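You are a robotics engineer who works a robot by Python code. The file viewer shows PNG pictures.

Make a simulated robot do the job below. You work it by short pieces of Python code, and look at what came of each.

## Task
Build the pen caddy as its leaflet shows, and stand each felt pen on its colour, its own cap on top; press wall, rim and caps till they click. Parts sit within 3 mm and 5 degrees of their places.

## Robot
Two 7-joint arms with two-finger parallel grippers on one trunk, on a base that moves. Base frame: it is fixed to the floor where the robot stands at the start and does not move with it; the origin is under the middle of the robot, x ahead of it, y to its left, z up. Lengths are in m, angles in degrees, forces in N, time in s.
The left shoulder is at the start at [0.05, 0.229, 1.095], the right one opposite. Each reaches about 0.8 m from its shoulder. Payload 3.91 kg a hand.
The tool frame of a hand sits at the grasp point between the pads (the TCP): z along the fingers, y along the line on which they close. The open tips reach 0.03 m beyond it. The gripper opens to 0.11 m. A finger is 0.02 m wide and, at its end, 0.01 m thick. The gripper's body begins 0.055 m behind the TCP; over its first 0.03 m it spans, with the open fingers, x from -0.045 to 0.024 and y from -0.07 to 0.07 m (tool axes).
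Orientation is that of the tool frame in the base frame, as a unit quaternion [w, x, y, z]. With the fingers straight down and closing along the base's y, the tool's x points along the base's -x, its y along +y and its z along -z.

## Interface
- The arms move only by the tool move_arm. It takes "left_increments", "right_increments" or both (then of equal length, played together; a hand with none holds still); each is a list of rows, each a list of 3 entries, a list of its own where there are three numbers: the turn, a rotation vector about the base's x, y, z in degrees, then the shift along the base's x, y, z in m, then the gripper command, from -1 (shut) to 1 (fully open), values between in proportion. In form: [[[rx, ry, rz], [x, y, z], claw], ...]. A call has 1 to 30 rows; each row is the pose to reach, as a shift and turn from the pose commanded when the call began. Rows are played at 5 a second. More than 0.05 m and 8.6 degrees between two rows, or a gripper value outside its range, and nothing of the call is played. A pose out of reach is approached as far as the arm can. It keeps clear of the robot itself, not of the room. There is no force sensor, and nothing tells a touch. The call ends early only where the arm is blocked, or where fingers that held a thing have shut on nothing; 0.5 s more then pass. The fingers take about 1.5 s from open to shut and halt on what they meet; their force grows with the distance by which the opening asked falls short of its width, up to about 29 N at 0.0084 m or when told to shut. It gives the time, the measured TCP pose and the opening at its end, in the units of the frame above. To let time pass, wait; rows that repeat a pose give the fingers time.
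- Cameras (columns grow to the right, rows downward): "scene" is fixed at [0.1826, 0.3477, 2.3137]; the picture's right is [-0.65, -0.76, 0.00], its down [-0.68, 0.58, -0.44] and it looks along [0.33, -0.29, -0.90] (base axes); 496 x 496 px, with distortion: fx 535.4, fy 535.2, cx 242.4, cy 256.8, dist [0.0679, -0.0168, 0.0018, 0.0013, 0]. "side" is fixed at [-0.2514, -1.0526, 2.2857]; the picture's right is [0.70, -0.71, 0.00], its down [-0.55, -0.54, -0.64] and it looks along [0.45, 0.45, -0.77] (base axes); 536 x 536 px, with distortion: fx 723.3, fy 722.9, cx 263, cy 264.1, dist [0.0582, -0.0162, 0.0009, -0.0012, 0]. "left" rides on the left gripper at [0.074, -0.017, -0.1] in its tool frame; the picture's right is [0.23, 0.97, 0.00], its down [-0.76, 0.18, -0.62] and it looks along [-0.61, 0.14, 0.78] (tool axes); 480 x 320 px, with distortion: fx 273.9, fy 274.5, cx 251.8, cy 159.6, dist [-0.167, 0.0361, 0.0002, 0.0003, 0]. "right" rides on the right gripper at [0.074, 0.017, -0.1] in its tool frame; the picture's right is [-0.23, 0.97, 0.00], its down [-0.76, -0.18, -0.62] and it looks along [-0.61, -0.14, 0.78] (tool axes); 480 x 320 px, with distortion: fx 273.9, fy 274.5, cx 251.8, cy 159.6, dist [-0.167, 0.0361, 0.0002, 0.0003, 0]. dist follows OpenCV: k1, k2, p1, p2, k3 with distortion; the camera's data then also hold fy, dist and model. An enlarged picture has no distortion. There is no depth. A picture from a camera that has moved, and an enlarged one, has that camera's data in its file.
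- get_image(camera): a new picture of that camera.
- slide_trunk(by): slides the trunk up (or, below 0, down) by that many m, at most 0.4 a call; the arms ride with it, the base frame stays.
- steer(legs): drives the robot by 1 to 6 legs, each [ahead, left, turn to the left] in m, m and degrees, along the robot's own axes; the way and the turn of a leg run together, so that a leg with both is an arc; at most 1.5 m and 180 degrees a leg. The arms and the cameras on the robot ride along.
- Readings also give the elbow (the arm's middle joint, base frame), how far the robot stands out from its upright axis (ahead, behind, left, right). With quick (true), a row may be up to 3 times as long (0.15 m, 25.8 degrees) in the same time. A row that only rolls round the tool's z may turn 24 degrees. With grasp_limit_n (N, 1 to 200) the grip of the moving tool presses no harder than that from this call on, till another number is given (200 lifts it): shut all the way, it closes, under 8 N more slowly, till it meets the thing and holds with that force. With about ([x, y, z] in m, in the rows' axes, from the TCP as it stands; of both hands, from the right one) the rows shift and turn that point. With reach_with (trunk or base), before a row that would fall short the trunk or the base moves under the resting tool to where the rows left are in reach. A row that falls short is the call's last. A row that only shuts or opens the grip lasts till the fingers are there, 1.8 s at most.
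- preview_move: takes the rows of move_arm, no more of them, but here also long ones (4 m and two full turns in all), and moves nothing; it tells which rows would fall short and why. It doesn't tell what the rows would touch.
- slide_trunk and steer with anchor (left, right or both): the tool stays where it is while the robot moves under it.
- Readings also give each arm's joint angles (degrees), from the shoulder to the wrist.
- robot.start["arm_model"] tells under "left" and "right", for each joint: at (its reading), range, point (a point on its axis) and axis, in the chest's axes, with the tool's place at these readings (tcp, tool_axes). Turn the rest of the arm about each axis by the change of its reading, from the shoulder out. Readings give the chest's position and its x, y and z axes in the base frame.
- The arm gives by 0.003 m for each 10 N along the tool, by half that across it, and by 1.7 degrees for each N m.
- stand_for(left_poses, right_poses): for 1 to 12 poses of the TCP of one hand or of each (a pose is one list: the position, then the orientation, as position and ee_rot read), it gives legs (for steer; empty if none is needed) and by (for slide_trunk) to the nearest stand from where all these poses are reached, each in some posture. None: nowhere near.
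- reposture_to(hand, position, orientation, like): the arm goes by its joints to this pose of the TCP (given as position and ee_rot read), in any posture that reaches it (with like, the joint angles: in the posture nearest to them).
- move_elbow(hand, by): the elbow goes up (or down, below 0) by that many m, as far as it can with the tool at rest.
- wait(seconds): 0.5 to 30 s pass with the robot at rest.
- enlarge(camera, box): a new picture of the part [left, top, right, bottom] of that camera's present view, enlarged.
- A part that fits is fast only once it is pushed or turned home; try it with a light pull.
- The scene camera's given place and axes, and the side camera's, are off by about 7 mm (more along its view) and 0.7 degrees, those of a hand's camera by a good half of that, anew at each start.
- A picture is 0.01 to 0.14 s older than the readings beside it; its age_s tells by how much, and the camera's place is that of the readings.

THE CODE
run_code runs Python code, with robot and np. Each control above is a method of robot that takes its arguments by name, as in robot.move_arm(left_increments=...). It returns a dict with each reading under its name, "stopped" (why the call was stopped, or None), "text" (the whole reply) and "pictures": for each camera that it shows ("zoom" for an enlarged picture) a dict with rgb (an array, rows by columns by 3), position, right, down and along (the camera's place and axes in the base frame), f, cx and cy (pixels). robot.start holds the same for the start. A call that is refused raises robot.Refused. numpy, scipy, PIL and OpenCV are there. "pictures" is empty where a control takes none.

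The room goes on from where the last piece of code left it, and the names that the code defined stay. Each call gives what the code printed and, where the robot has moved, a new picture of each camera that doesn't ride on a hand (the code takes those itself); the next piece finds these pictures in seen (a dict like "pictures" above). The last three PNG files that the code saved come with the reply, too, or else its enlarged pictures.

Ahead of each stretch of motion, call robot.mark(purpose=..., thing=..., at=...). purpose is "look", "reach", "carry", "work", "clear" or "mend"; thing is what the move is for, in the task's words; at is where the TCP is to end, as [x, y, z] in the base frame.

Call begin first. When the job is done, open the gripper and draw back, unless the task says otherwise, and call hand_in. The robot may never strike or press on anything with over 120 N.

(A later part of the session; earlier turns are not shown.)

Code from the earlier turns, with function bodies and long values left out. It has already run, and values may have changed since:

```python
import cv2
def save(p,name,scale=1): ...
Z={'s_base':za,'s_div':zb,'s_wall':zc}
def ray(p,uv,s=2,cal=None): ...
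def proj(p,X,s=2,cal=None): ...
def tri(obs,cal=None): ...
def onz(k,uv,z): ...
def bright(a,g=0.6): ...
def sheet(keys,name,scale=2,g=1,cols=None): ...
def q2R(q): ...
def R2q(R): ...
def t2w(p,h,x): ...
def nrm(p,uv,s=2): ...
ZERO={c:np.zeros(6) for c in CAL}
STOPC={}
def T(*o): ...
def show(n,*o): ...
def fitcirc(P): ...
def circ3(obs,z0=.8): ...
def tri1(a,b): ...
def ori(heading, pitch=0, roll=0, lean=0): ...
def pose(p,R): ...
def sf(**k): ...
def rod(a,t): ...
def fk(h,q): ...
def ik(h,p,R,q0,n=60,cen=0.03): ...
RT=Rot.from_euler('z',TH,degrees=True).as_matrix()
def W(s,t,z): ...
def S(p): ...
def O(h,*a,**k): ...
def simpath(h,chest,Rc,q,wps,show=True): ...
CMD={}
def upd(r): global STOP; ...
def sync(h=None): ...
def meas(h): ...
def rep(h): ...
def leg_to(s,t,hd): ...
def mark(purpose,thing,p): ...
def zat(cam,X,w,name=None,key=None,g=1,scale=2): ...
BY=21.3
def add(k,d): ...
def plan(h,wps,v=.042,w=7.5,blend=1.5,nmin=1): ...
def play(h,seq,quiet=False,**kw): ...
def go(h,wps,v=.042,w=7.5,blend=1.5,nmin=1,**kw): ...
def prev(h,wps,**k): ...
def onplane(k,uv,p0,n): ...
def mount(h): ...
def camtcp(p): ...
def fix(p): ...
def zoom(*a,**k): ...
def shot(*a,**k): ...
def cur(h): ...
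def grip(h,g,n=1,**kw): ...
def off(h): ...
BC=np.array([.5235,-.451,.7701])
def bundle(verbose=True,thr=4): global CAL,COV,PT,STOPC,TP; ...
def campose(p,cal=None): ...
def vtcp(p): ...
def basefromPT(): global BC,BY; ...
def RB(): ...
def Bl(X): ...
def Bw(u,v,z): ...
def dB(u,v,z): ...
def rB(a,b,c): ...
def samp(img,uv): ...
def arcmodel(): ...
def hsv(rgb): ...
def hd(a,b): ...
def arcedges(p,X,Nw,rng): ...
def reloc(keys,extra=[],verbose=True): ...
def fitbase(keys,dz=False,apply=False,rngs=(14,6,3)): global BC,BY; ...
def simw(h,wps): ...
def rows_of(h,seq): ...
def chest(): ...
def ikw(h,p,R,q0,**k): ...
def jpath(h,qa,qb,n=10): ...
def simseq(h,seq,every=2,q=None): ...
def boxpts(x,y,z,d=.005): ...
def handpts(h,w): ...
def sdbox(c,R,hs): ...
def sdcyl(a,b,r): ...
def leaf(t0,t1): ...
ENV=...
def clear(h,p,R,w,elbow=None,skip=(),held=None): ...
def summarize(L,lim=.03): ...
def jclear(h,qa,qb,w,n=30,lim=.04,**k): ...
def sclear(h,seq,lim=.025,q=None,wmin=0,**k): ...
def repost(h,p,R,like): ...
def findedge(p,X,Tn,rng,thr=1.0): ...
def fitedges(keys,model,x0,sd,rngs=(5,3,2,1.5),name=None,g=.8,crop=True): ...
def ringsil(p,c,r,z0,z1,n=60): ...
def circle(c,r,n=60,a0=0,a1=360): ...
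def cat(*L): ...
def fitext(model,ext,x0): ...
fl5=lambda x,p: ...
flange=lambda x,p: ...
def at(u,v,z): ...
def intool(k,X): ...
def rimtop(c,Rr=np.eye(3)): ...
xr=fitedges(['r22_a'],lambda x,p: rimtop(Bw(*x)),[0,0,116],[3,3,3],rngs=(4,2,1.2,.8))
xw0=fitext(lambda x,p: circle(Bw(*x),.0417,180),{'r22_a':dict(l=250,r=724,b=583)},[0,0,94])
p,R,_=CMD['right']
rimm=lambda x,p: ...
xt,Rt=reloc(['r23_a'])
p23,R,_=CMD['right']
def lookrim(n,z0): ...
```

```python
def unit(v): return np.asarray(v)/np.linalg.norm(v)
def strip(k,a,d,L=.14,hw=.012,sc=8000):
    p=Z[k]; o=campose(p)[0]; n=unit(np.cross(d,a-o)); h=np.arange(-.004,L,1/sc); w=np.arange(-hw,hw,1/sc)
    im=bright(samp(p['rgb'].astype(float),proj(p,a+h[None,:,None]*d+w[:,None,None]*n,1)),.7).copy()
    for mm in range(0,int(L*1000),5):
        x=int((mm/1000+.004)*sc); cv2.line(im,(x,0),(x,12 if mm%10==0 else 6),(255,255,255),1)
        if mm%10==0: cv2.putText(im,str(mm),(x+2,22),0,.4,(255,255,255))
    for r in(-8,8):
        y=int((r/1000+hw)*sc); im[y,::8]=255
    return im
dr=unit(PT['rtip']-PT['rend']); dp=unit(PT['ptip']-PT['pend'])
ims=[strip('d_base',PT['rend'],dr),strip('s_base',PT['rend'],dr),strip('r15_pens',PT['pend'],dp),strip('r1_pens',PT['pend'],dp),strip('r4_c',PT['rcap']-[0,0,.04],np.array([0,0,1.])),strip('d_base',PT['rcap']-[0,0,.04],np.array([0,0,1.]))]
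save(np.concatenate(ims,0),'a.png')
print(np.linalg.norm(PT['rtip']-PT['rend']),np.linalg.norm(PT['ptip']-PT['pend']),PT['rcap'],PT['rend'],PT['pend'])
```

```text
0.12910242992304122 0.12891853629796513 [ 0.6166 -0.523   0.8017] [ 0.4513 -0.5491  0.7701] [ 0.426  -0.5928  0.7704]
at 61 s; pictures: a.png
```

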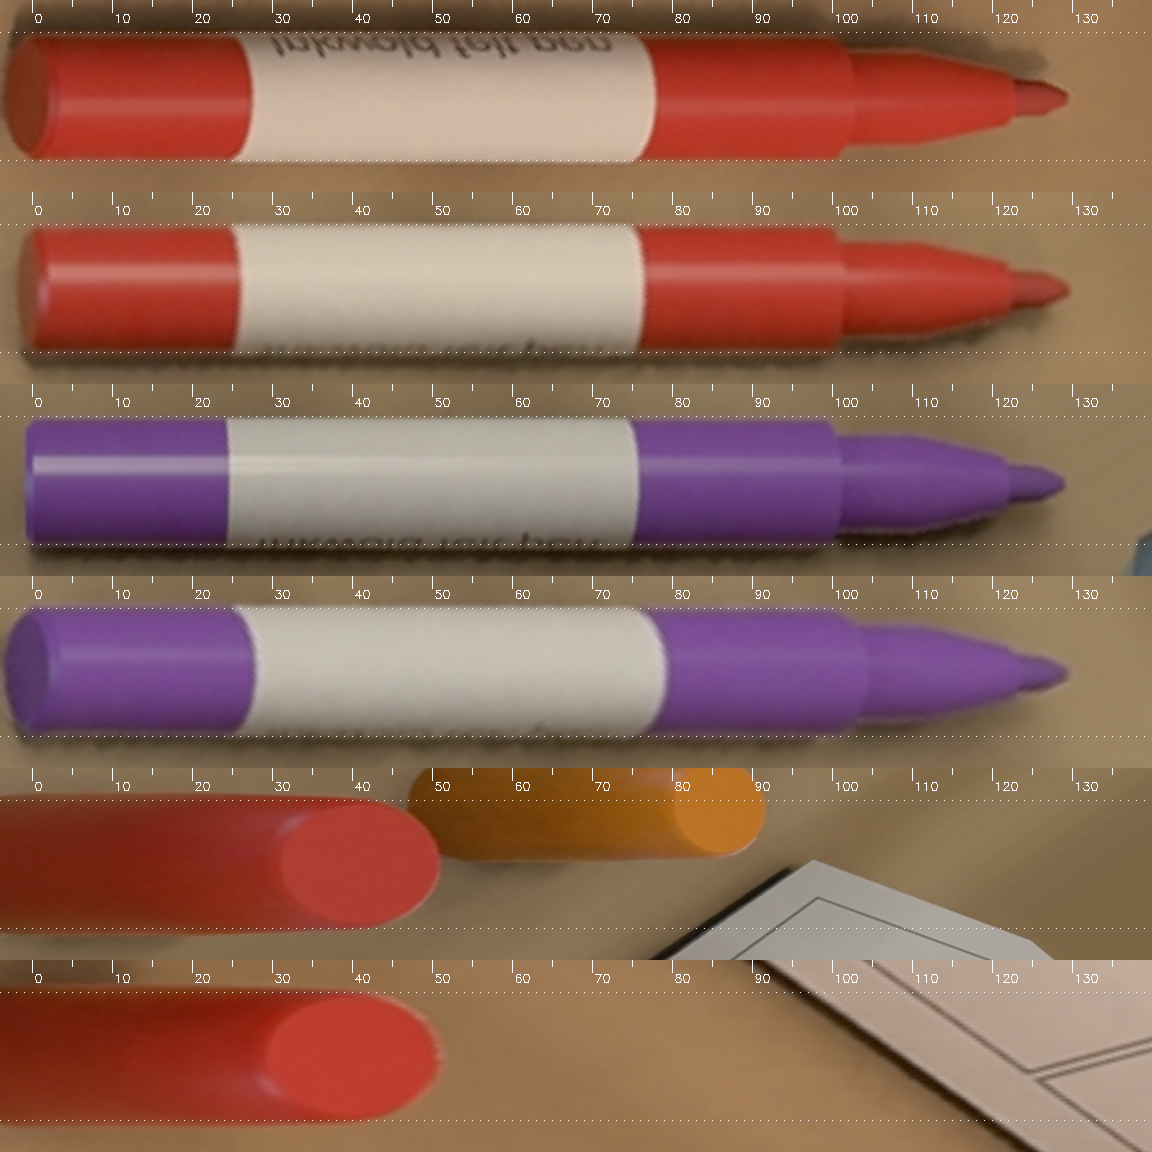

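```python
PH=np.array([0,100.5,100.6,110.5,122,122.1,126,129.5])/1000; PR=np.array([7.7,7.7,5.8,5.8,3.2,2.1,2.1,.5])/1000
HS=np.r_[np.arange(3,99,4),103,106,109,113,116,119,124]/1000
def penmodel(p,a,d,hmin=0,hmax=1,rings=True):
    o=campose(p)[0]; n=unit(np.cross(d,a-o)); f=np.cross(d,n); f*=np.sign(f@(o-a)); D=abs((o-a)@f)
    hs=HS[(HS>=hmin)&(HS<=hmax)]; r=np.interp(hs,PH,PR)[:,None]; c=a+hs[:,None]*d+f*r*r/D
    X=[c+r*n,c-r*n]; Tn=[np.tile(d,(2*len(hs),1))]
    if rings:
        for h in(.0245,.0755):
            if hmin<=h<=hmax:
                t=np.radians(np.linspace(-50,50,7))[:,None]; X.append(a+h*d+.0078*(np.cos(t)*f+np.sin(t)*n)); Tn.append(-np.sin(t)*f+np.cos(t)*n)
        if hmax>.129: X.append([a+.1294*d]); Tn.append([n])
    return np.vstack(X),np.vstack(Tn)
PEN={}
def fitlying(c,keys,a,hdg,name=None):
    m=lambda x,p: penmodel(p,np.array([a[0]+x[0]/1000,a[1]+x[1]/1000,.7699+x[3]/1000]),W(np.cos(np.radians(x[2])),np.sin(np.radians(x[2])),0))
    x=fitedges(keys,m,[0,0,hdg,0],[3,3,3,.5],rngs=(4,3,2,1.5),name=name)
    PEN[c]=(np.array([a[0]+x[0]/1000,a[1]+x[1]/1000,.7699+x[3]/1000]),x[2]); print(c,S(PEN[c][0]),x[2])
fitlying('p',['s_base','d_base'],PT['pend'],5.2); fitlying('r',['s_base','d_base'],PT['rend'],8.4)
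fitlying('o',['s_or','d_or'],PT['oend'],1,'a.png')
zat('side',W(.83,.135,.77),90,key='d_g'); fitlying('g',['s_wall','d_g'],W(.762,.137,0),-2.6,'b.png')
def pdir(hdg): return W(np.cos(np.radians(hdg)),np.sin(np.radians(hdg)),0)
for c in PEN: ENV[c+'pen']=sdcyl(PEN[c][0],PEN[c][0]+.125*pdir(PEN[c][1]),.0077)
ENV['caddy']=sdcyl(BC,BC+[0,0,.0972],.046)
SLOT={'p':(17.2,17.2),'r':(-17.2,17.2),'o':(-17.2,-17.2),'g':(17.2,-17.2)}
GH=.1; GZ=.0222
def pickpose(c,al,lean=0,gz=GZ):
    a,hdg=PEN[c]; R=O(hdg,-al,lean=lean); return a+GH*pdir(hdg)-gz*R[:,2],R
def placepose(c,hdg,al,up=0,gz=GZ):
    R=O(hdg,90-al); return Bw(*SLOT[c],9.7+up)+[0,0,GH]-gz*R[:,2],R
def heldpen(al,gz=GZ):
    R=O(0,90-al); return (np.array([[0,0,gz]])+np.arange(.007-GH,.025,.006)[:,None]*(R.T@[0,0,1]),.0077)
pk,Rk=pickpose('p',6); pk2,Rk2=pickpose('r',6)
for hdg in(0,15):
    pl,Rl=placepose('p',hdg,6)
    wps=[(p23+[0,0,.03],),(pk+[0,0,.1],Rk,.035),(pk,),(pk+[0,0,.08],),(W(.64,-.42,.96),O(hdg,55)),(pl+[0,0,.11],Rl),(pl,),(pl+[0,0,.06],),(W(.64,-.40,.94),O(hdg,45)),(pk2+[0,0,.08],Rk2),(pk2,)]
    simw('right',wps); prev('right',wps)
```

```text
fit [-1.29  0.29  5.11  0.83] n [48, 31] inl 69
p [ 0.5542 -0.4736  0.7707] 5.110813568199021
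fit [-0.18  0.11  8.43  0.49] n [56, 58] inl 85
r [ 0.5694 -0.425   0.7704] 8.427177538719238
fit [ 0.16 -0.01 -0.15  0.67] n [54, 46] inl 75
o [ 0.7968 -0.5106  0.7706] -0.1523889764796233
fit [ 0.46  2.01 -3.29  0.59] n [76, 47] inl 101
g [0.762  0.1391 0.7705] -3.294860026150996
0          [ 86.  70. -83.  94.  89. -94.  24.] err 0.000 worst 0.000 elbow [ 0.33 -0.42  1.09]
1          [ 86.  60. -86.  49.  86. -95. -16.] err 0.000 worst 0.000 elbow [ 0.38 -0.39  1.09]
2          [ 74.  56. -86.  43.  89. -83. -18.] err 0.000 worst 0.000 elbow [ 0.4  -0.38  1.05]
3          [ 83.  60. -85.  49.  86. -93. -16.] err 0.000 worst 0.000 elbow [ 0.39 -0.39  1.08]
4          [ 73.  99. -80. 106.  77. -29.  16.] err 0.000 worst 0.000 elbow [ 0.19 -0.44  1.11]
5          [  98.  102. -116.  132.  -21.  -32.  103.] err 0.000 worst 0.000 elbow [ 0.17 -0.44  1.08]
6          [  82.   90. -125.  122.  -54.  -47.  133.] err 0.000 worst 0.000 elbow [ 0.23 -0.44  1.08]
7          [  82.   97. -112.  128.  -41.  -39.  122.] err 0.000 worst 0.000 elbow [ 0.19 -0.44  1.09]
8          [ 57.  95. -63. 106.  78. -40.  18.] err 0.000 worst 0.000 elbow [ 0.21 -0.44  1.11]
9          [ 73.  57. -67.  58.  76. -99. -10.] err 0.000 worst 0.000 elbow [ 0.39 -0.38  1.05]
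10         [ 67.  54. -70.  53.  77. -89. -12.] err 0.000 worst 0.000 elbow [ 0.39 -0.37  1.02]
38 rows: every row is in reach
0          [ 86.  70. -83.  94.  89. -94.  24.] err 0.000 worst 0.000 elbow [ 0.33 -0.42  1.09]
1          [ 86.  60. -86.  49.  86. -95. -16.] err 0.000 worst 0.000 elbow [ 0.38 -0.39  1.09]
2          [ 74.  56. -86.  43.  89. -83. -18.] err 0.000 worst 0.000 elbow [ 0.4  -0.38  1.05]
3          [ 83.  60. -85.  49.  86. -93. -16.] err 0.000 worst 0.000 elbow [ 0.39 -0.39  1.08]
4          [ 73.  98. -80.  98. 115. -31. -30.] err 0.000 worst 0.000 elbow [ 0.19 -0.44  1.1 ]
5          [  83.  104. -101.  124.  111.   11.  -29.] err 0.000 worst 0.000 elbow [ 0.16 -0.44  1.1 ]
6          [  72.   93. -113.  114.   94.   33.  -17.] err 0.000 worst 0.000 elbow [ 0.21 -0.44  1.09]
7          [  73.  100. -103.  120.   99.   22.  -20.] err 0.000 worst 0.000 elbow [ 0.18 -0.44  1.1 ]
8          [ 72.  94. -77.  99. 101. -41. -15.] err 0.000 worst 0.000 elbow [ 0.21 -0.44  1.1 ]
9          [ 80.  58. -79.  58.  83. -95.  -9.] err 0.000 worst 0.000 elbow [ 0.39 -0.38  1.07]
10         [ 72.  55. -80.  53.  84. -85. -11.] err 0.000 worst 0.000 elbow [ 0.4  -0.37  1.04]
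38 rows: every row is in reach
at 61 s; pictures: scene, side, a.png, b.png
```

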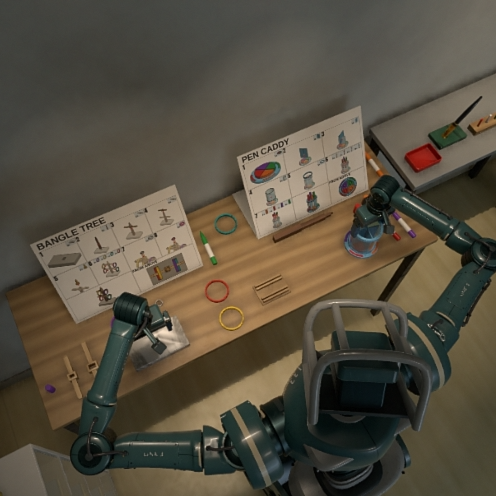

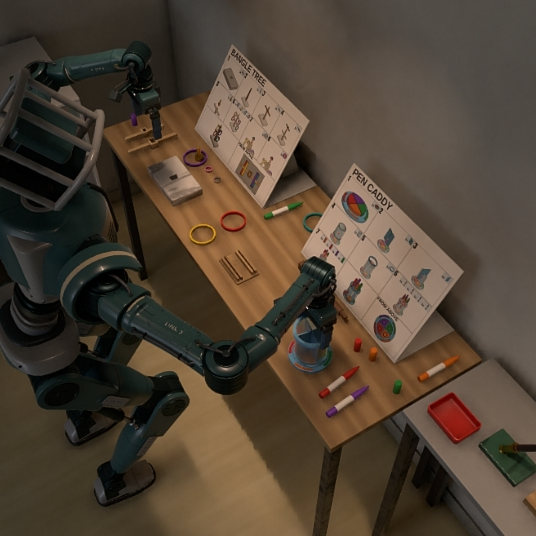

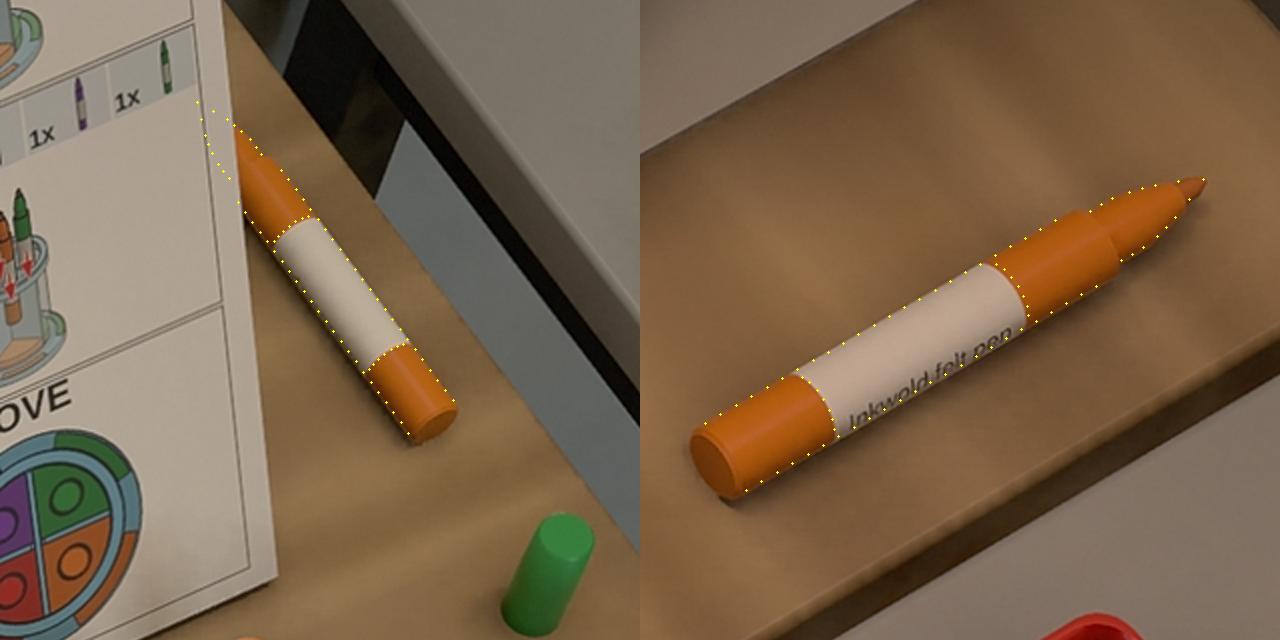

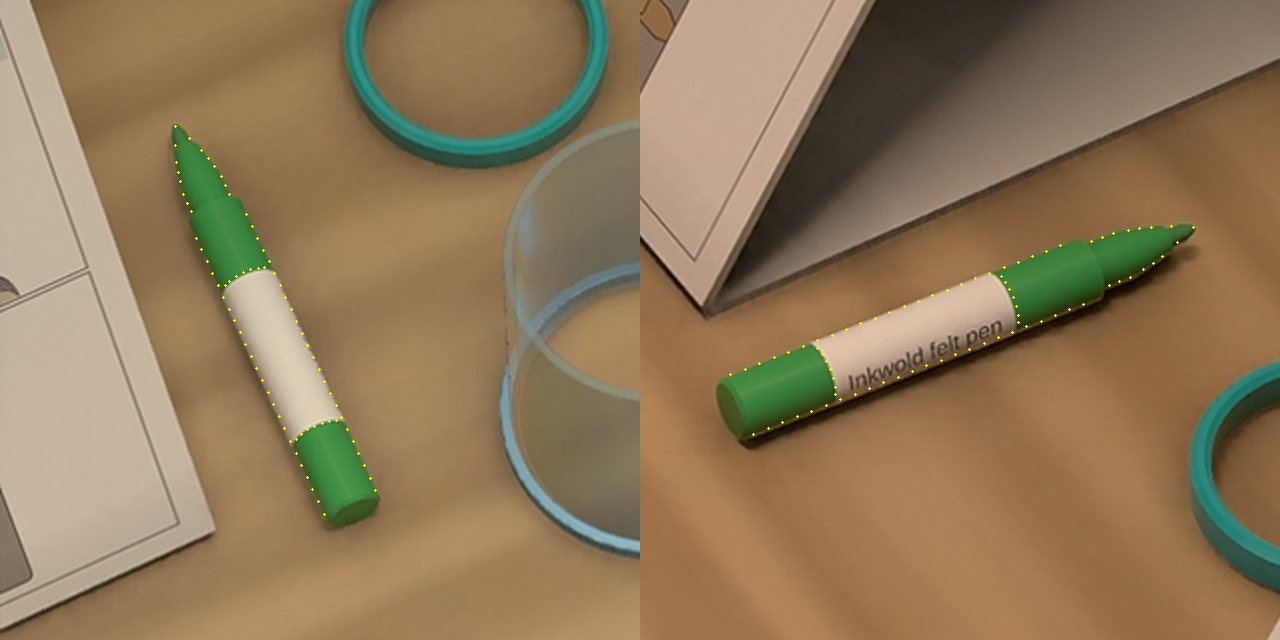

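```python
TZ=.7625; ENV['table']=sdbox(W(.742,.105,TZ-.02),RT,[.225,.65,.02])
R=CMD['right'][1]
mark('clear','rim',p23+[0,0,.04])
play('right',[(p23+[0,0,.002],R,0),(p23+[0,0,.0003],R,0),(p23+[0,0,.0003],R,.11)])
pk,Rk=pickpose('p',6)
mark('reach','purple felt pen',pk)
wps=[(p23+[0,0,.04],),(pk+[0,0,.125],Rk,.05),(pk+[0,0,.025],None,.032)]
seq=plan('right',wps,v=.03,blend=1.2); sclear('right',seq); play('right',seq)
zoom('right',[115,0,385,180],'a.png',key='r26_a',g=.8)
zat('side',BC+[0,0,.05],90,'b.png',key='d26',g=.8); zat('scene',BC+[0,0,.05],83,'c.png',key='s26',g=.8); fitbase(['d26','s26'],apply=True);
```

```text
right S [ 0.6182 -0.3105  0.8875] err mm [2.2 2.  0.4] deg [ 0.11 -0.01 -0.16] w 0.1098 q [ 82.  70. -83.  94.  88. -90.  24.] elb [ 0.33 -0.41  1.08] t 61.6 stopped None
end q [ 78.  58. -86.  46.  88. -86. -17.] worst ik 0.0
   ('finger', 'caddy') 7.7 mm at 0/11
   ('finger', 'ppen') 16.5 mm at 11/11
   ('finger', 'rpen') 24.8 mm at 11/11
right S [ 0.6569 -0.464   0.8174] err mm [ 0.8  0.3 -0.4] deg [0.24 0.07 0.11] w 0.0329 q [ 77.  57. -86.  44.  88. -86. -18.] elb [ 0.39 -0.38  1.06] t 64.3 stopped None
base shift (u,v,z) mm [0.56 0.96 0.  ] yaw 0.02 n [37, 71] med px 0.285
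at 64 s; pictures: scene, side, a.png, b.png, c.png
```

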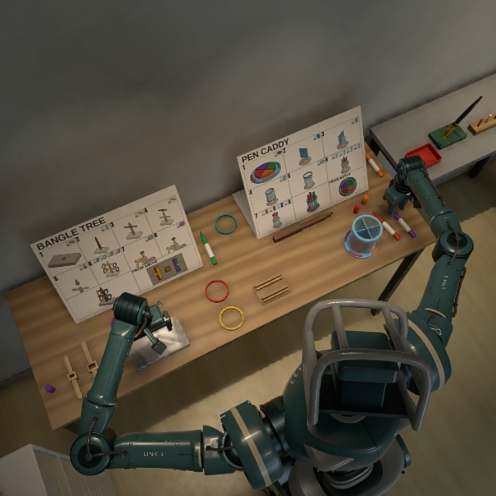

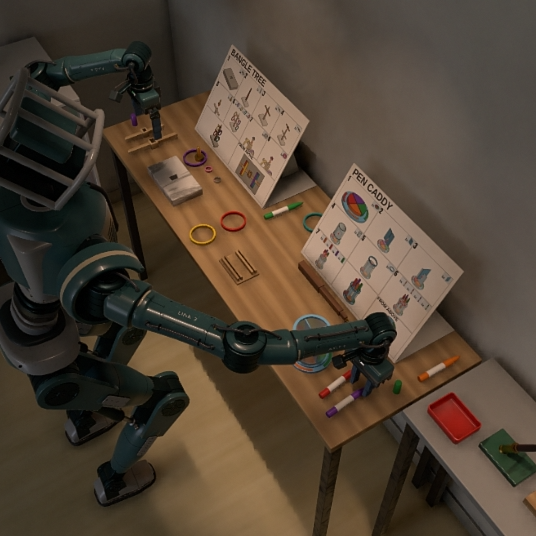

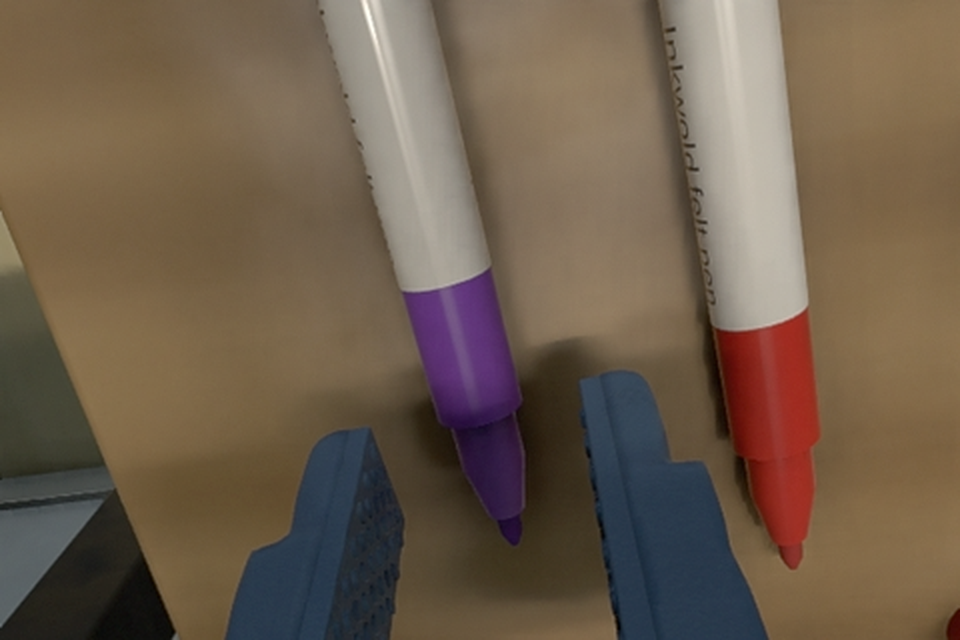

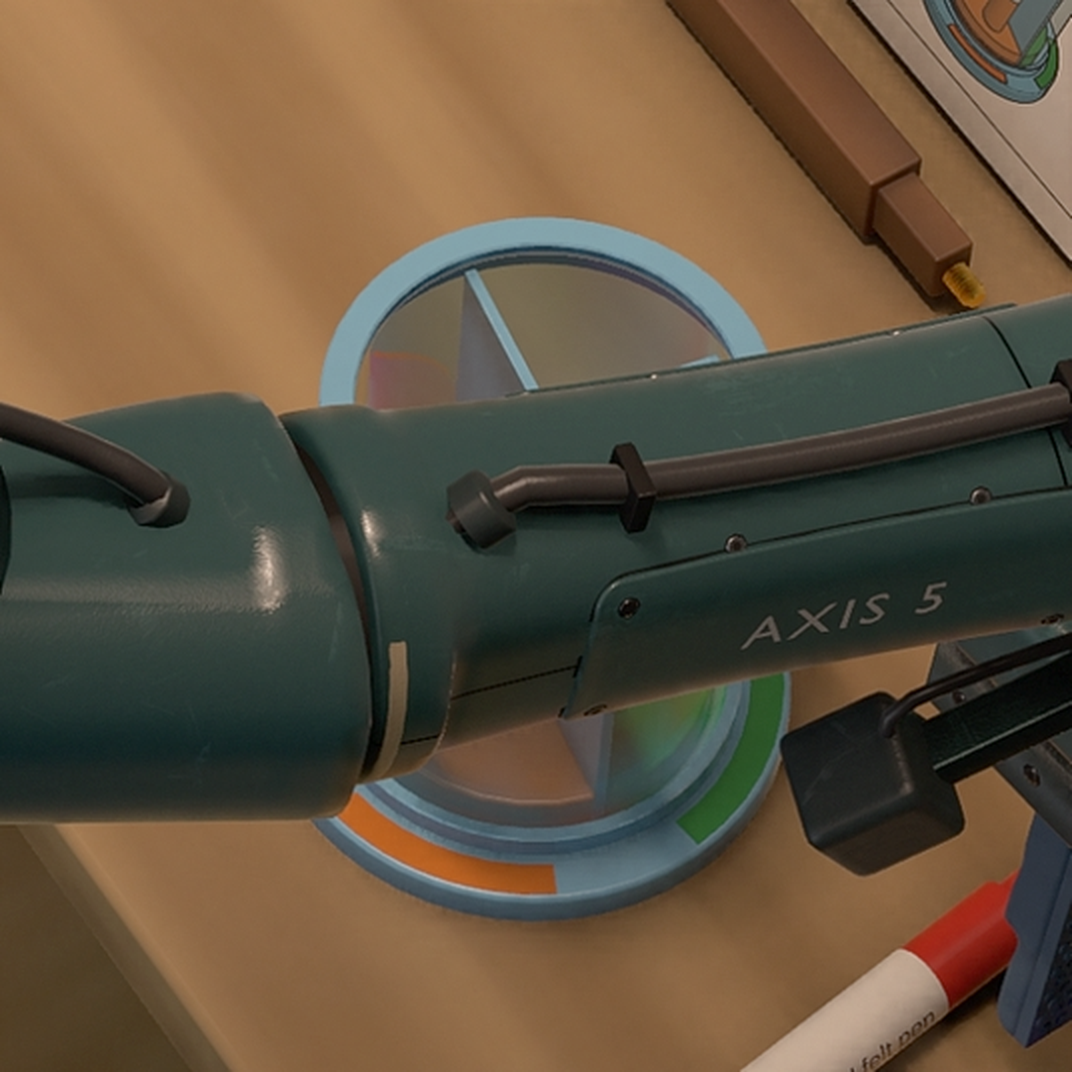

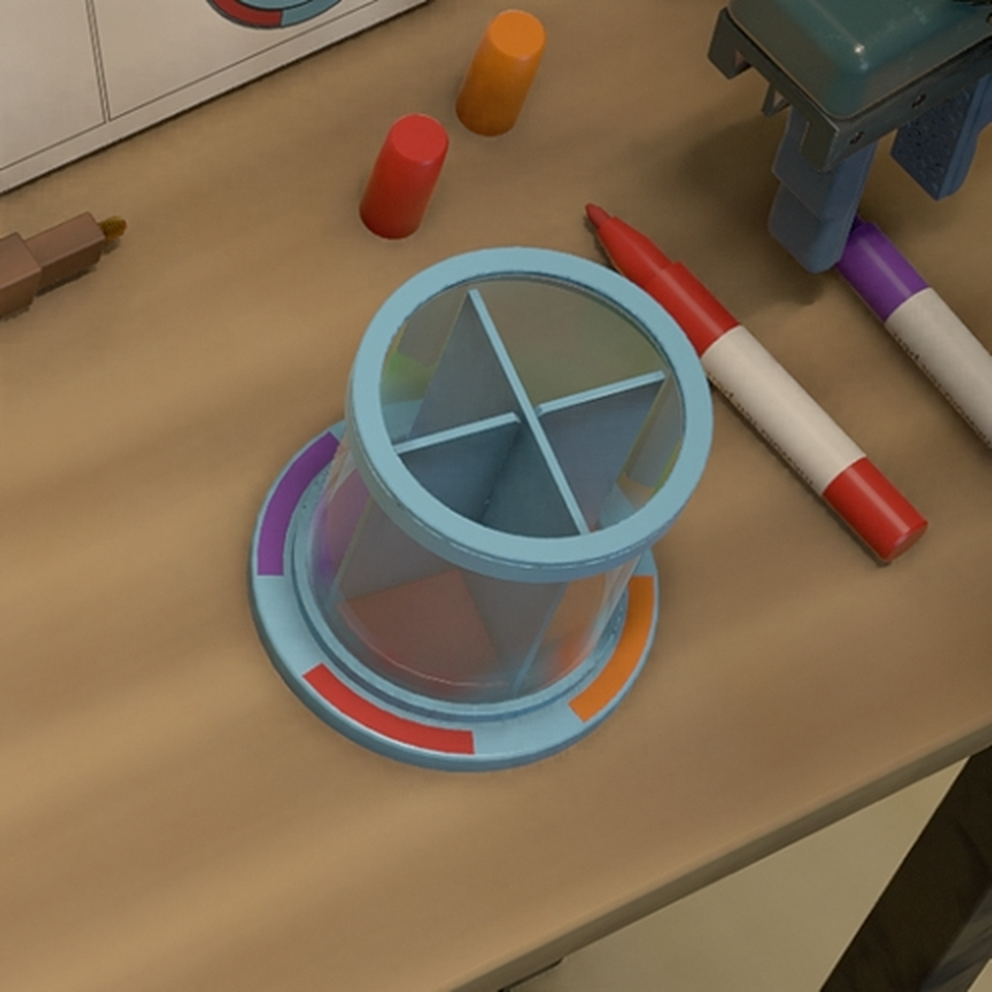

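```python
def penrel(k,c,name=None):
    a,hdg=PEN[c]
    m=lambda x,p: penmodel(p,a+x[[0,1,3]]/1000,pdir(x[2]))
    x=fitedges([k],m,[0,0,hdg,0],[3,3,1,1],rngs=(4,2,1.2,.8),name=name)
    return a+x[[0,1,3]]/1000,pdir(x[2])
def pickfix(h,k,c,pk,name=None):
    a,d=penrel(k,c,name); xt,Rt=vtcp(Z[k]); p,R,_=CMD[h]
    g=a+GH*d; want=(g-GZ*Rt[:,2])-xt; dv=p+want-pk
    print('correction (s,t,z) mm',(S(dv)*1000).round(2),'pen in tool',(Rt.T@d).round(4)); return dv
dv=pickfix('right','r26_a','p',pk,'a.png')
if np.abs(dv).max()<.003:
    tg=pk+dv*[1,1,.5]
    seq=plan('right',[(tg,None,.027)],nmin=4); seq.append((tg,seq[-1][1],0)); play('right',seq,grasp_limit_n=15)
    zoom('right',[115,0,385,180],'b.png',key='r27_a',g=.8)
```

```text
fit [-0.3  -1.62  5.12  3.47] n [52] inl 52
correction (s,t,z) mm [-2.08 -1.48  4.19] pen in tool [-0.9942 -0.0024 -0.1073]
at 64 s; pictures: a.png
```

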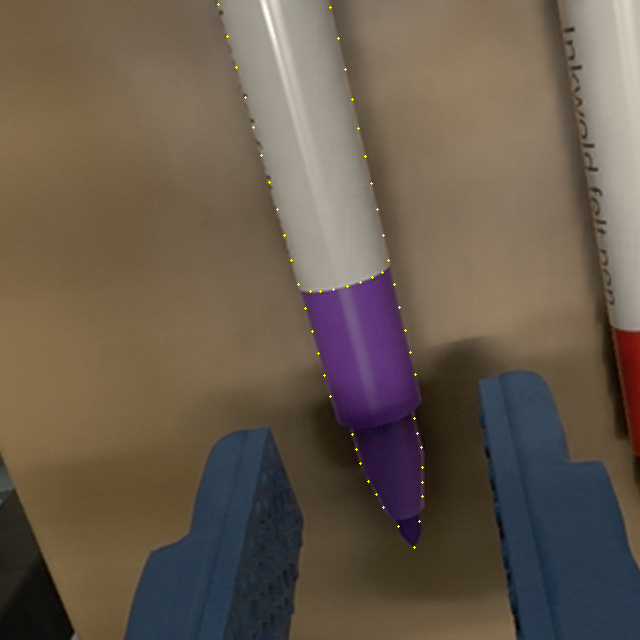

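```python
def settcp(k,x,R=None):
    p=Z[k]; key=(p['cam'],p['stop']); STOPC[key]=np.zeros(6); x0,R0=vtcp(p); Rc=campose(p,ZERO)[1]
    STOPC[key]=np.r_[Rc.T@(x-x0),0,0,0]
settcp('r26_a',CMD['right'][0]+W(.0003,.0009,.0002))
PR0=PR.copy(); DR=0
def mm(x,p):
    global PR
    PR=PR0+x[3]/1000; a,hdg=PEN[cc]; return penmodel(p,a+np.r_[x[:2],0]/1000,pdir(x[2]))
for cc in 'rp':
    x=fitedges(['r26_a'],mm,[0,0,PEN[cc][1],0],[3,3,1,1],rngs=(4,2,1.2,.8)); print(S([x[0],x[1],0]))
PR=PR0+x[3]/1000
def penrel(k,c,name=None):
    a,hdg=PEN[c]
    m=lambda x,p: penmodel(p,a+np.r_[x[:2],0]/1000,pdir(x[2]))
    x=fitedges([k],m,[0,0,hdg],[3,3,1],rngs=(6,4,2,1.2,.8),name=name)
    return a+np.r_[x[:2],0]/1000,pdir(x[2])
dv=pickfix('right','r26_a','p',pk)
if np.abs(dv).max()<.003:
    tg=pk+dv
    seq=plan('right',[(tg,None,.027)],nmin=4); seq.append((tg,seq[-1][1],0)); play('right',seq,grasp_limit_n=15)
    zoom('right',[115,0,385,180],'b.png',key='r27_a',g=.8)
```

```text
fit [-1.92 -0.61  8.34  0.36] n [54] inl 54
[-1.7213 -1.0485  0.    ]
fit [-0.94 -0.76  5.11  0.27] n [52] inl 51
[-0.7327 -0.9672  0.    ]
fit [-0.94 -0.78  5.11] n [52] inl 51
correction (s,t,z) mm [-0.96 -1.94 -0.21] pen in tool [-0.9942 -0.0024 -0.1073]
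right S [ 0.6569 -0.4668  0.792 ] err mm [ 1.6 -0.8 -0.6] deg [ 0.35  0.07 -0.01] w 0.015 q [ 74.  55. -85.  41.  88. -84. -20.] elb [ 0.4  -0.37  1.04] t 66.1 stopped None
at 66 s; pictures: scene, side, b.png
```

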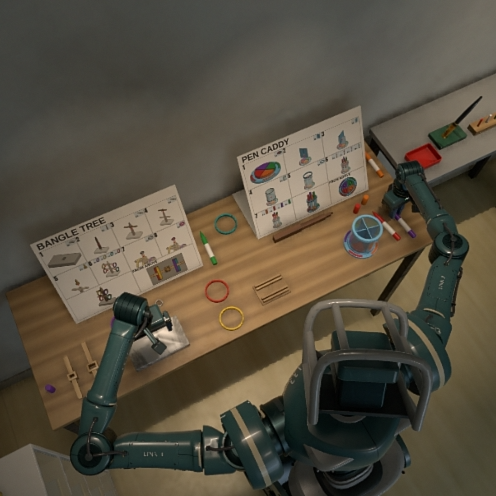

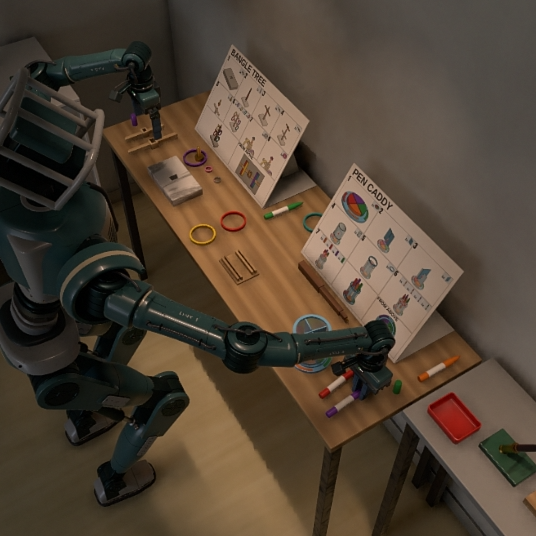

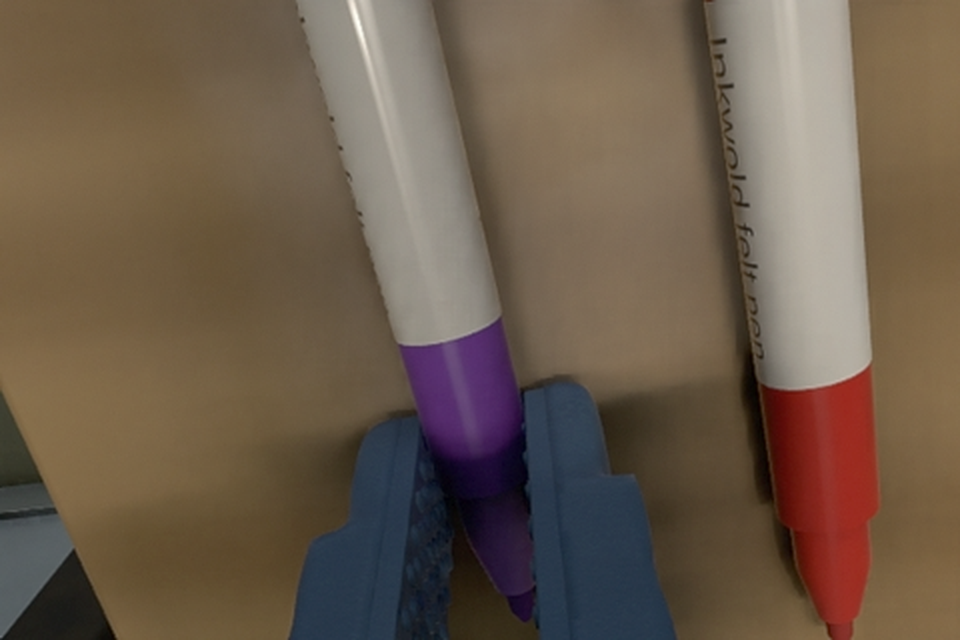

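```python
OFF=W(.0003,.0009,.0002)
ENV['caddy']=sdcyl(BC,BC+[0,0,.0972],.046); ENV.pop('ppen')
pl,Rl=placepose('p',-3,6); pl=pl-OFF
p,R,_=CMD['right']
wps=[(p+[0,0,.06],),(W(.645,-.43,.945),O(0,48)),(pl+[0,0,.12],Rl),(pl+[0,0,.098],)]
seq=plan('right',wps,v=.035,blend=1.5); sclear('right',seq,held=heldpen(6),wmin=.016); prev('right',wps+[(pl,)])
mark('carry','purple felt pen',pl)
play('right',seq)
zoom('right',[115,0,385,180],'a.png',key='r28_a',g=.8)
zat('side',BC+[0,0,.14],90,'b.png',key='d28',g=.8); zat('scene',BC+[0,0,.14],83,'c.png',key='s28',g=.8);
```

```text
end q [  85.   99. -107.  132.  -26.  -40.  109.] worst ik 0.0
   ('finger', 'table') 9.8 mm at 0/15
   ('held', 'table') 8.9 mm at 0/15
   ('held', 'caddy') 7.7 mm at 11/15
18 rows: every row is in reach
right S [ 0.615  -0.2953  0.9796] err mm [ 0.8  1.3 -0.5] deg [0.11 0.04 0.24] w 0.0148 q [  92.   99. -114.  132.  -24.  -39.  107.] elb [ 0.18 -0.44  1.09] t 69.8 stopped None
at 70 s; pictures: scene, side, a.png, b.png, c.png
```

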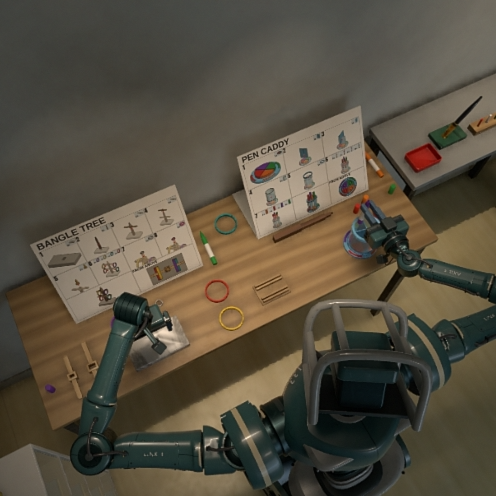

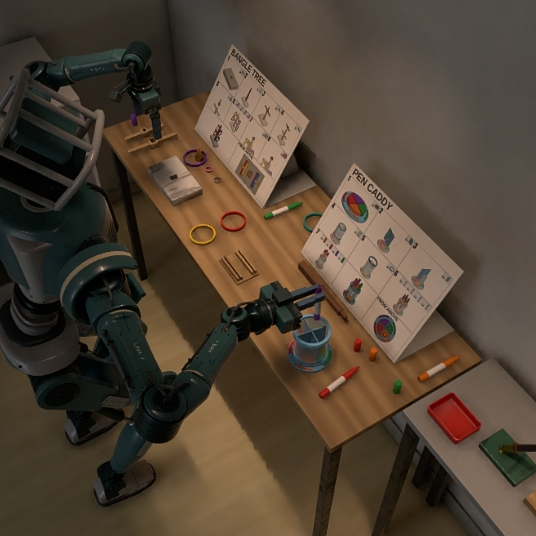

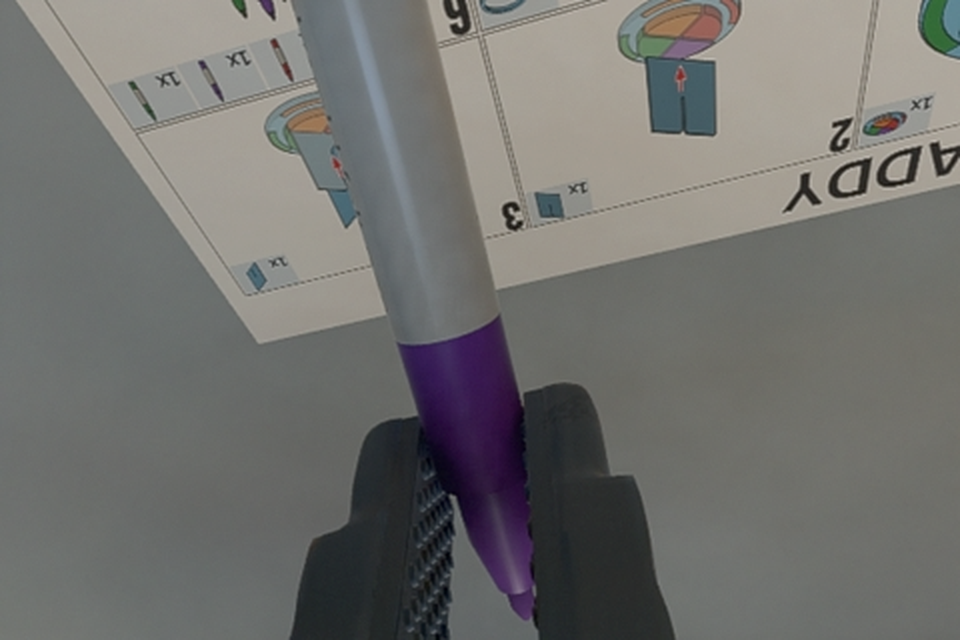

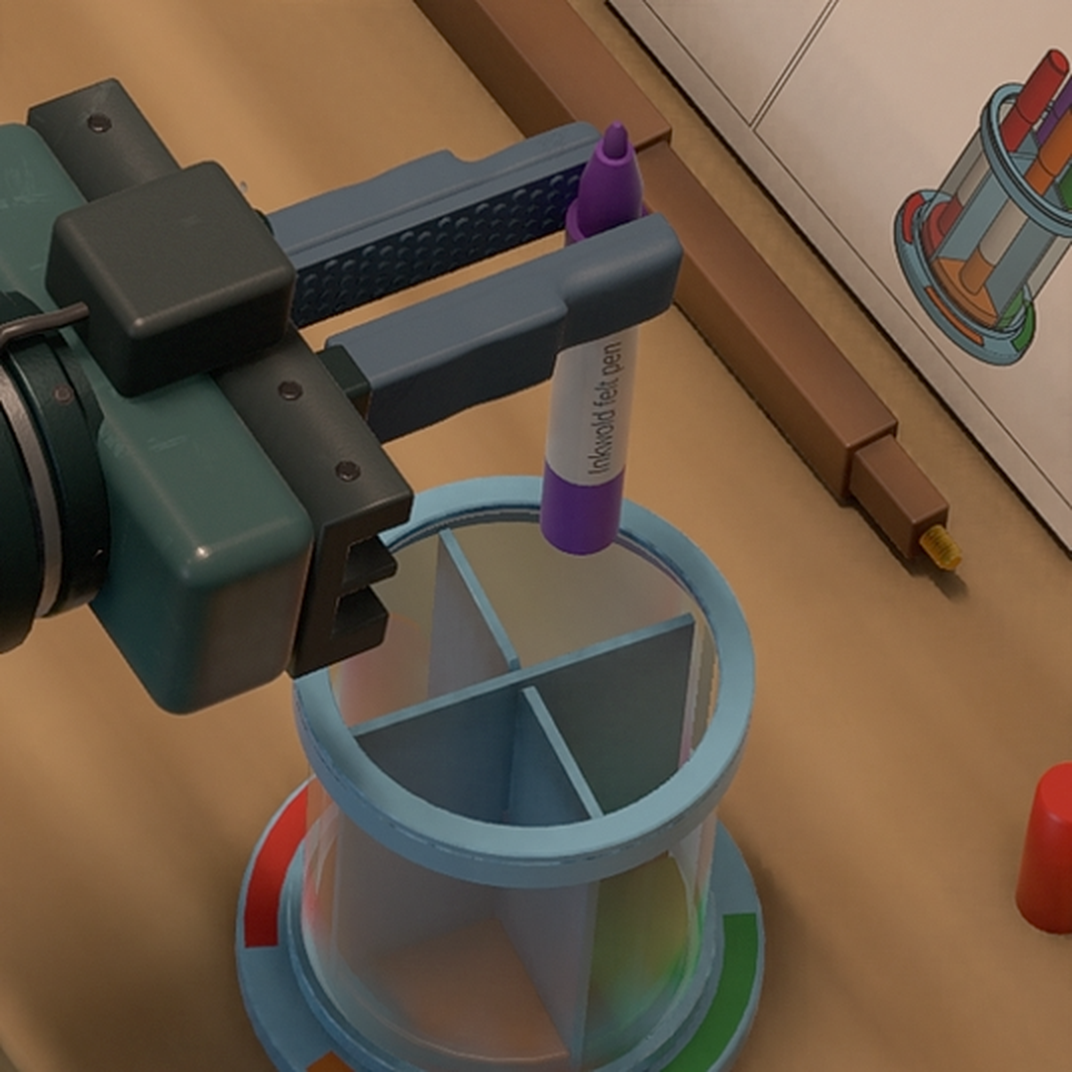

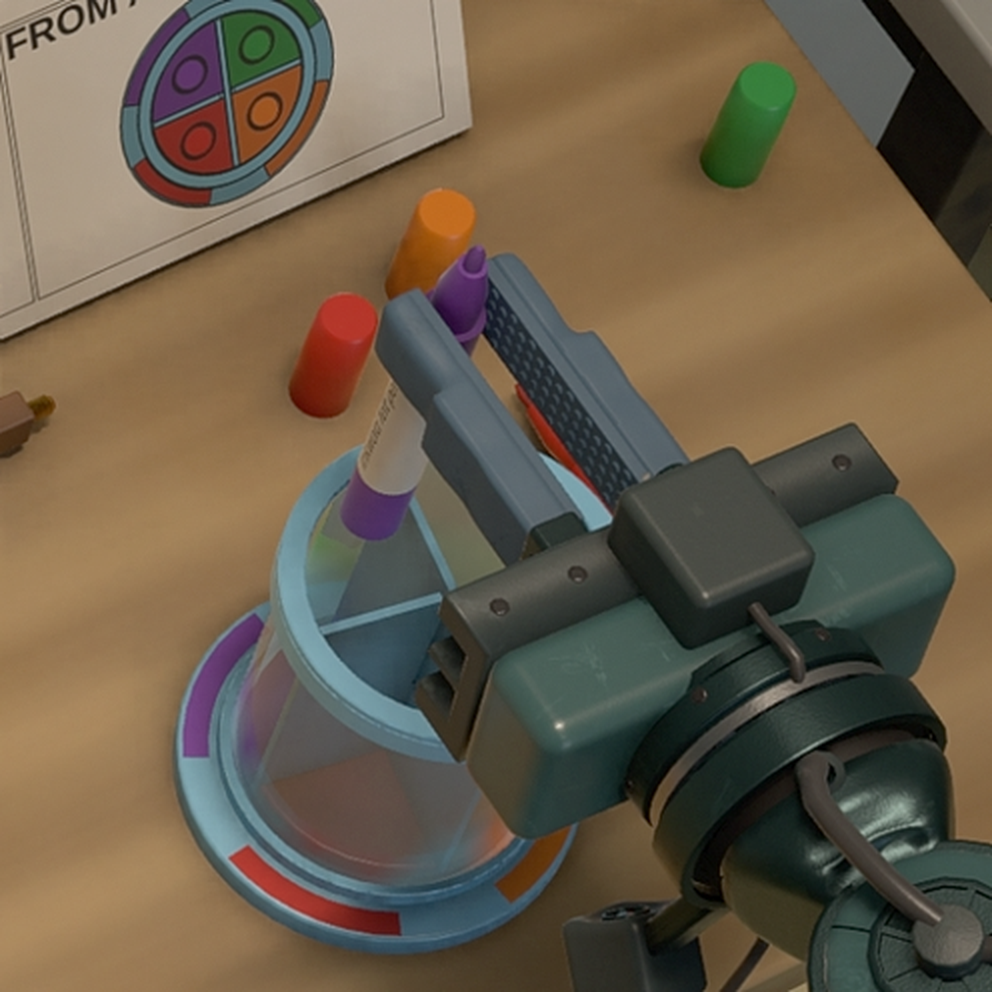

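```python
def standm(x,p,hmin=0,hmax=1,foot=True,skip=None):
    a=Bw(*x[:3]); d=RB()@unit([np.radians(x[3]),np.radians(x[4]),1]); X,Tn=penmodel(p,a,d,hmin,hmax)
    if foot and hmin==0:
        o=campose(p)[0]; n=unit(np.cross(d,a-o)); f=np.cross(d,n); f*=np.sign(f@(o-a)); t=np.radians(np.linspace(-60,60,9))[:,None]
        X=np.vstack([X,a+.0003*d+.0077*(np.cos(t)*f+np.sin(t)*n)]); Tn=np.vstack([Tn,-np.sin(t)*f+np.cos(t)*n])
    if skip:
        h=(X-a)@d; m=(h<skip[0])|(h>skip[1]); X,Tn=X[m],Tn[m]
    return X,Tn
xp=fitedges(['s28','d28'],lambda x,p: standm(x,p,skip=(.06,.108)),[17.2,17.2,107.7,0,0],[3,3,3,2,2],name='a.png')
print(Bl(tri([('s28',(478,247)),('d28',(616,123))])[0]))
```

```text
fit [ 19.29  19.54 110.58  -1.21  -1.75] n [30, 42] inl 55
[ 19.31  19.86 239.97]
at 70 s; pictures: a.png
```

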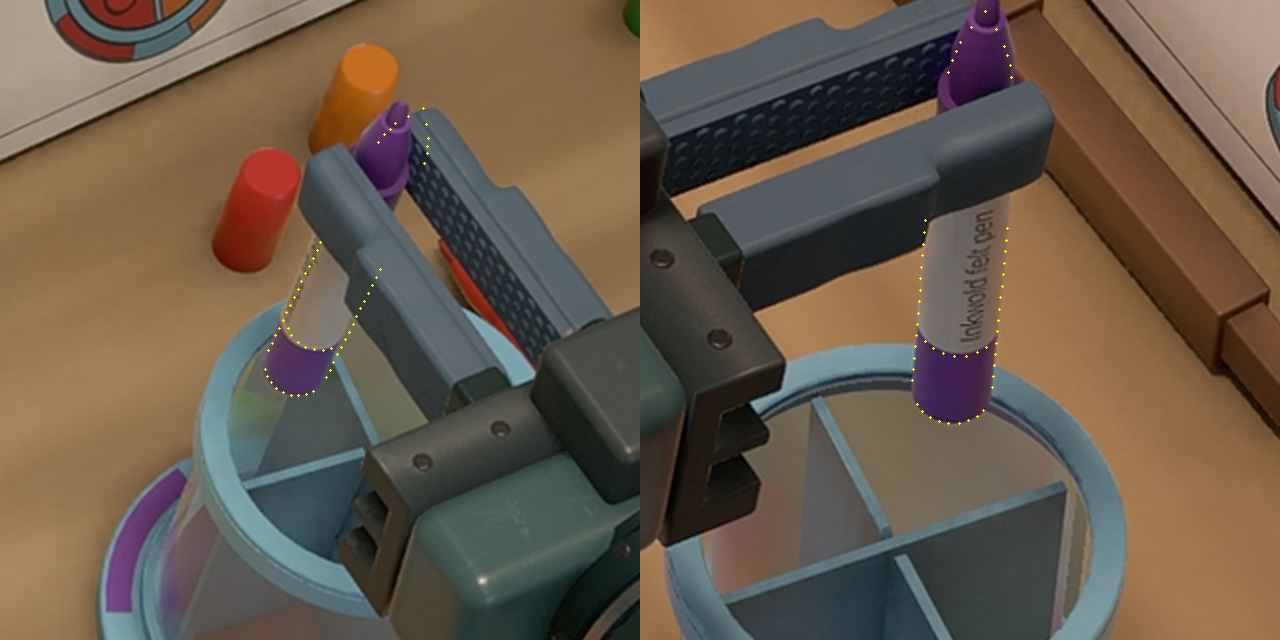

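```python
xp=fitedges(['s28','d28'],lambda x,p: standm(x,p,skip=(.06,.108)),[19.3,19.5,110.5,0,.1],[3,3,3,2,2],rngs=(2,1.5))
def lower(h,c,xp,down=9.7-.6,v=.02):
    p,R,_=CMD[h]; dR=rB(xp[4],-xp[3],0); foot=Bw(*xp[:3]); arm=dR@(foot-p)
    tgt=lambda z: Bw(*SLOT[c],z)-arm
    seq=plan(h,[(tgt(xp[2]-12),dR@R),(tgt(down+6),)],v=v,blend=.8); seq+=[(tgt(down+z),dR@R,CMD[h][2]) for z in(2.5,0)]
    return seq
if abs(xp[3])<1 and abs(xp[4])<1:
    play('right',lower('right','p',xp))
    zoom('right',[115,0,385,180],'a.png',key='r29_a',g=.8)
    zat('side',BC+[0,0,.07],90,'b.png',key='d29',g=.8); zat('scene',BC+[0,0,.07],83,'c.png',key='s29',g=.8)
```

```text
fit [ 19.31  19.58 110.23  -0.18  -0.01] n [46, 53] inl 81
right S [ 0.6121 -0.2984  0.8805] err mm [-0.1  0.3  1.5] deg [-0.05 -0.19  0.15] w 0.0148 q [  83.   88. -126.  122.  -51.  -51.  132.] elb [ 0.24 -0.44  1.08] t 71.8 stopped None
at 72 s; pictures: scene, side, a.png, b.png, c.png
```

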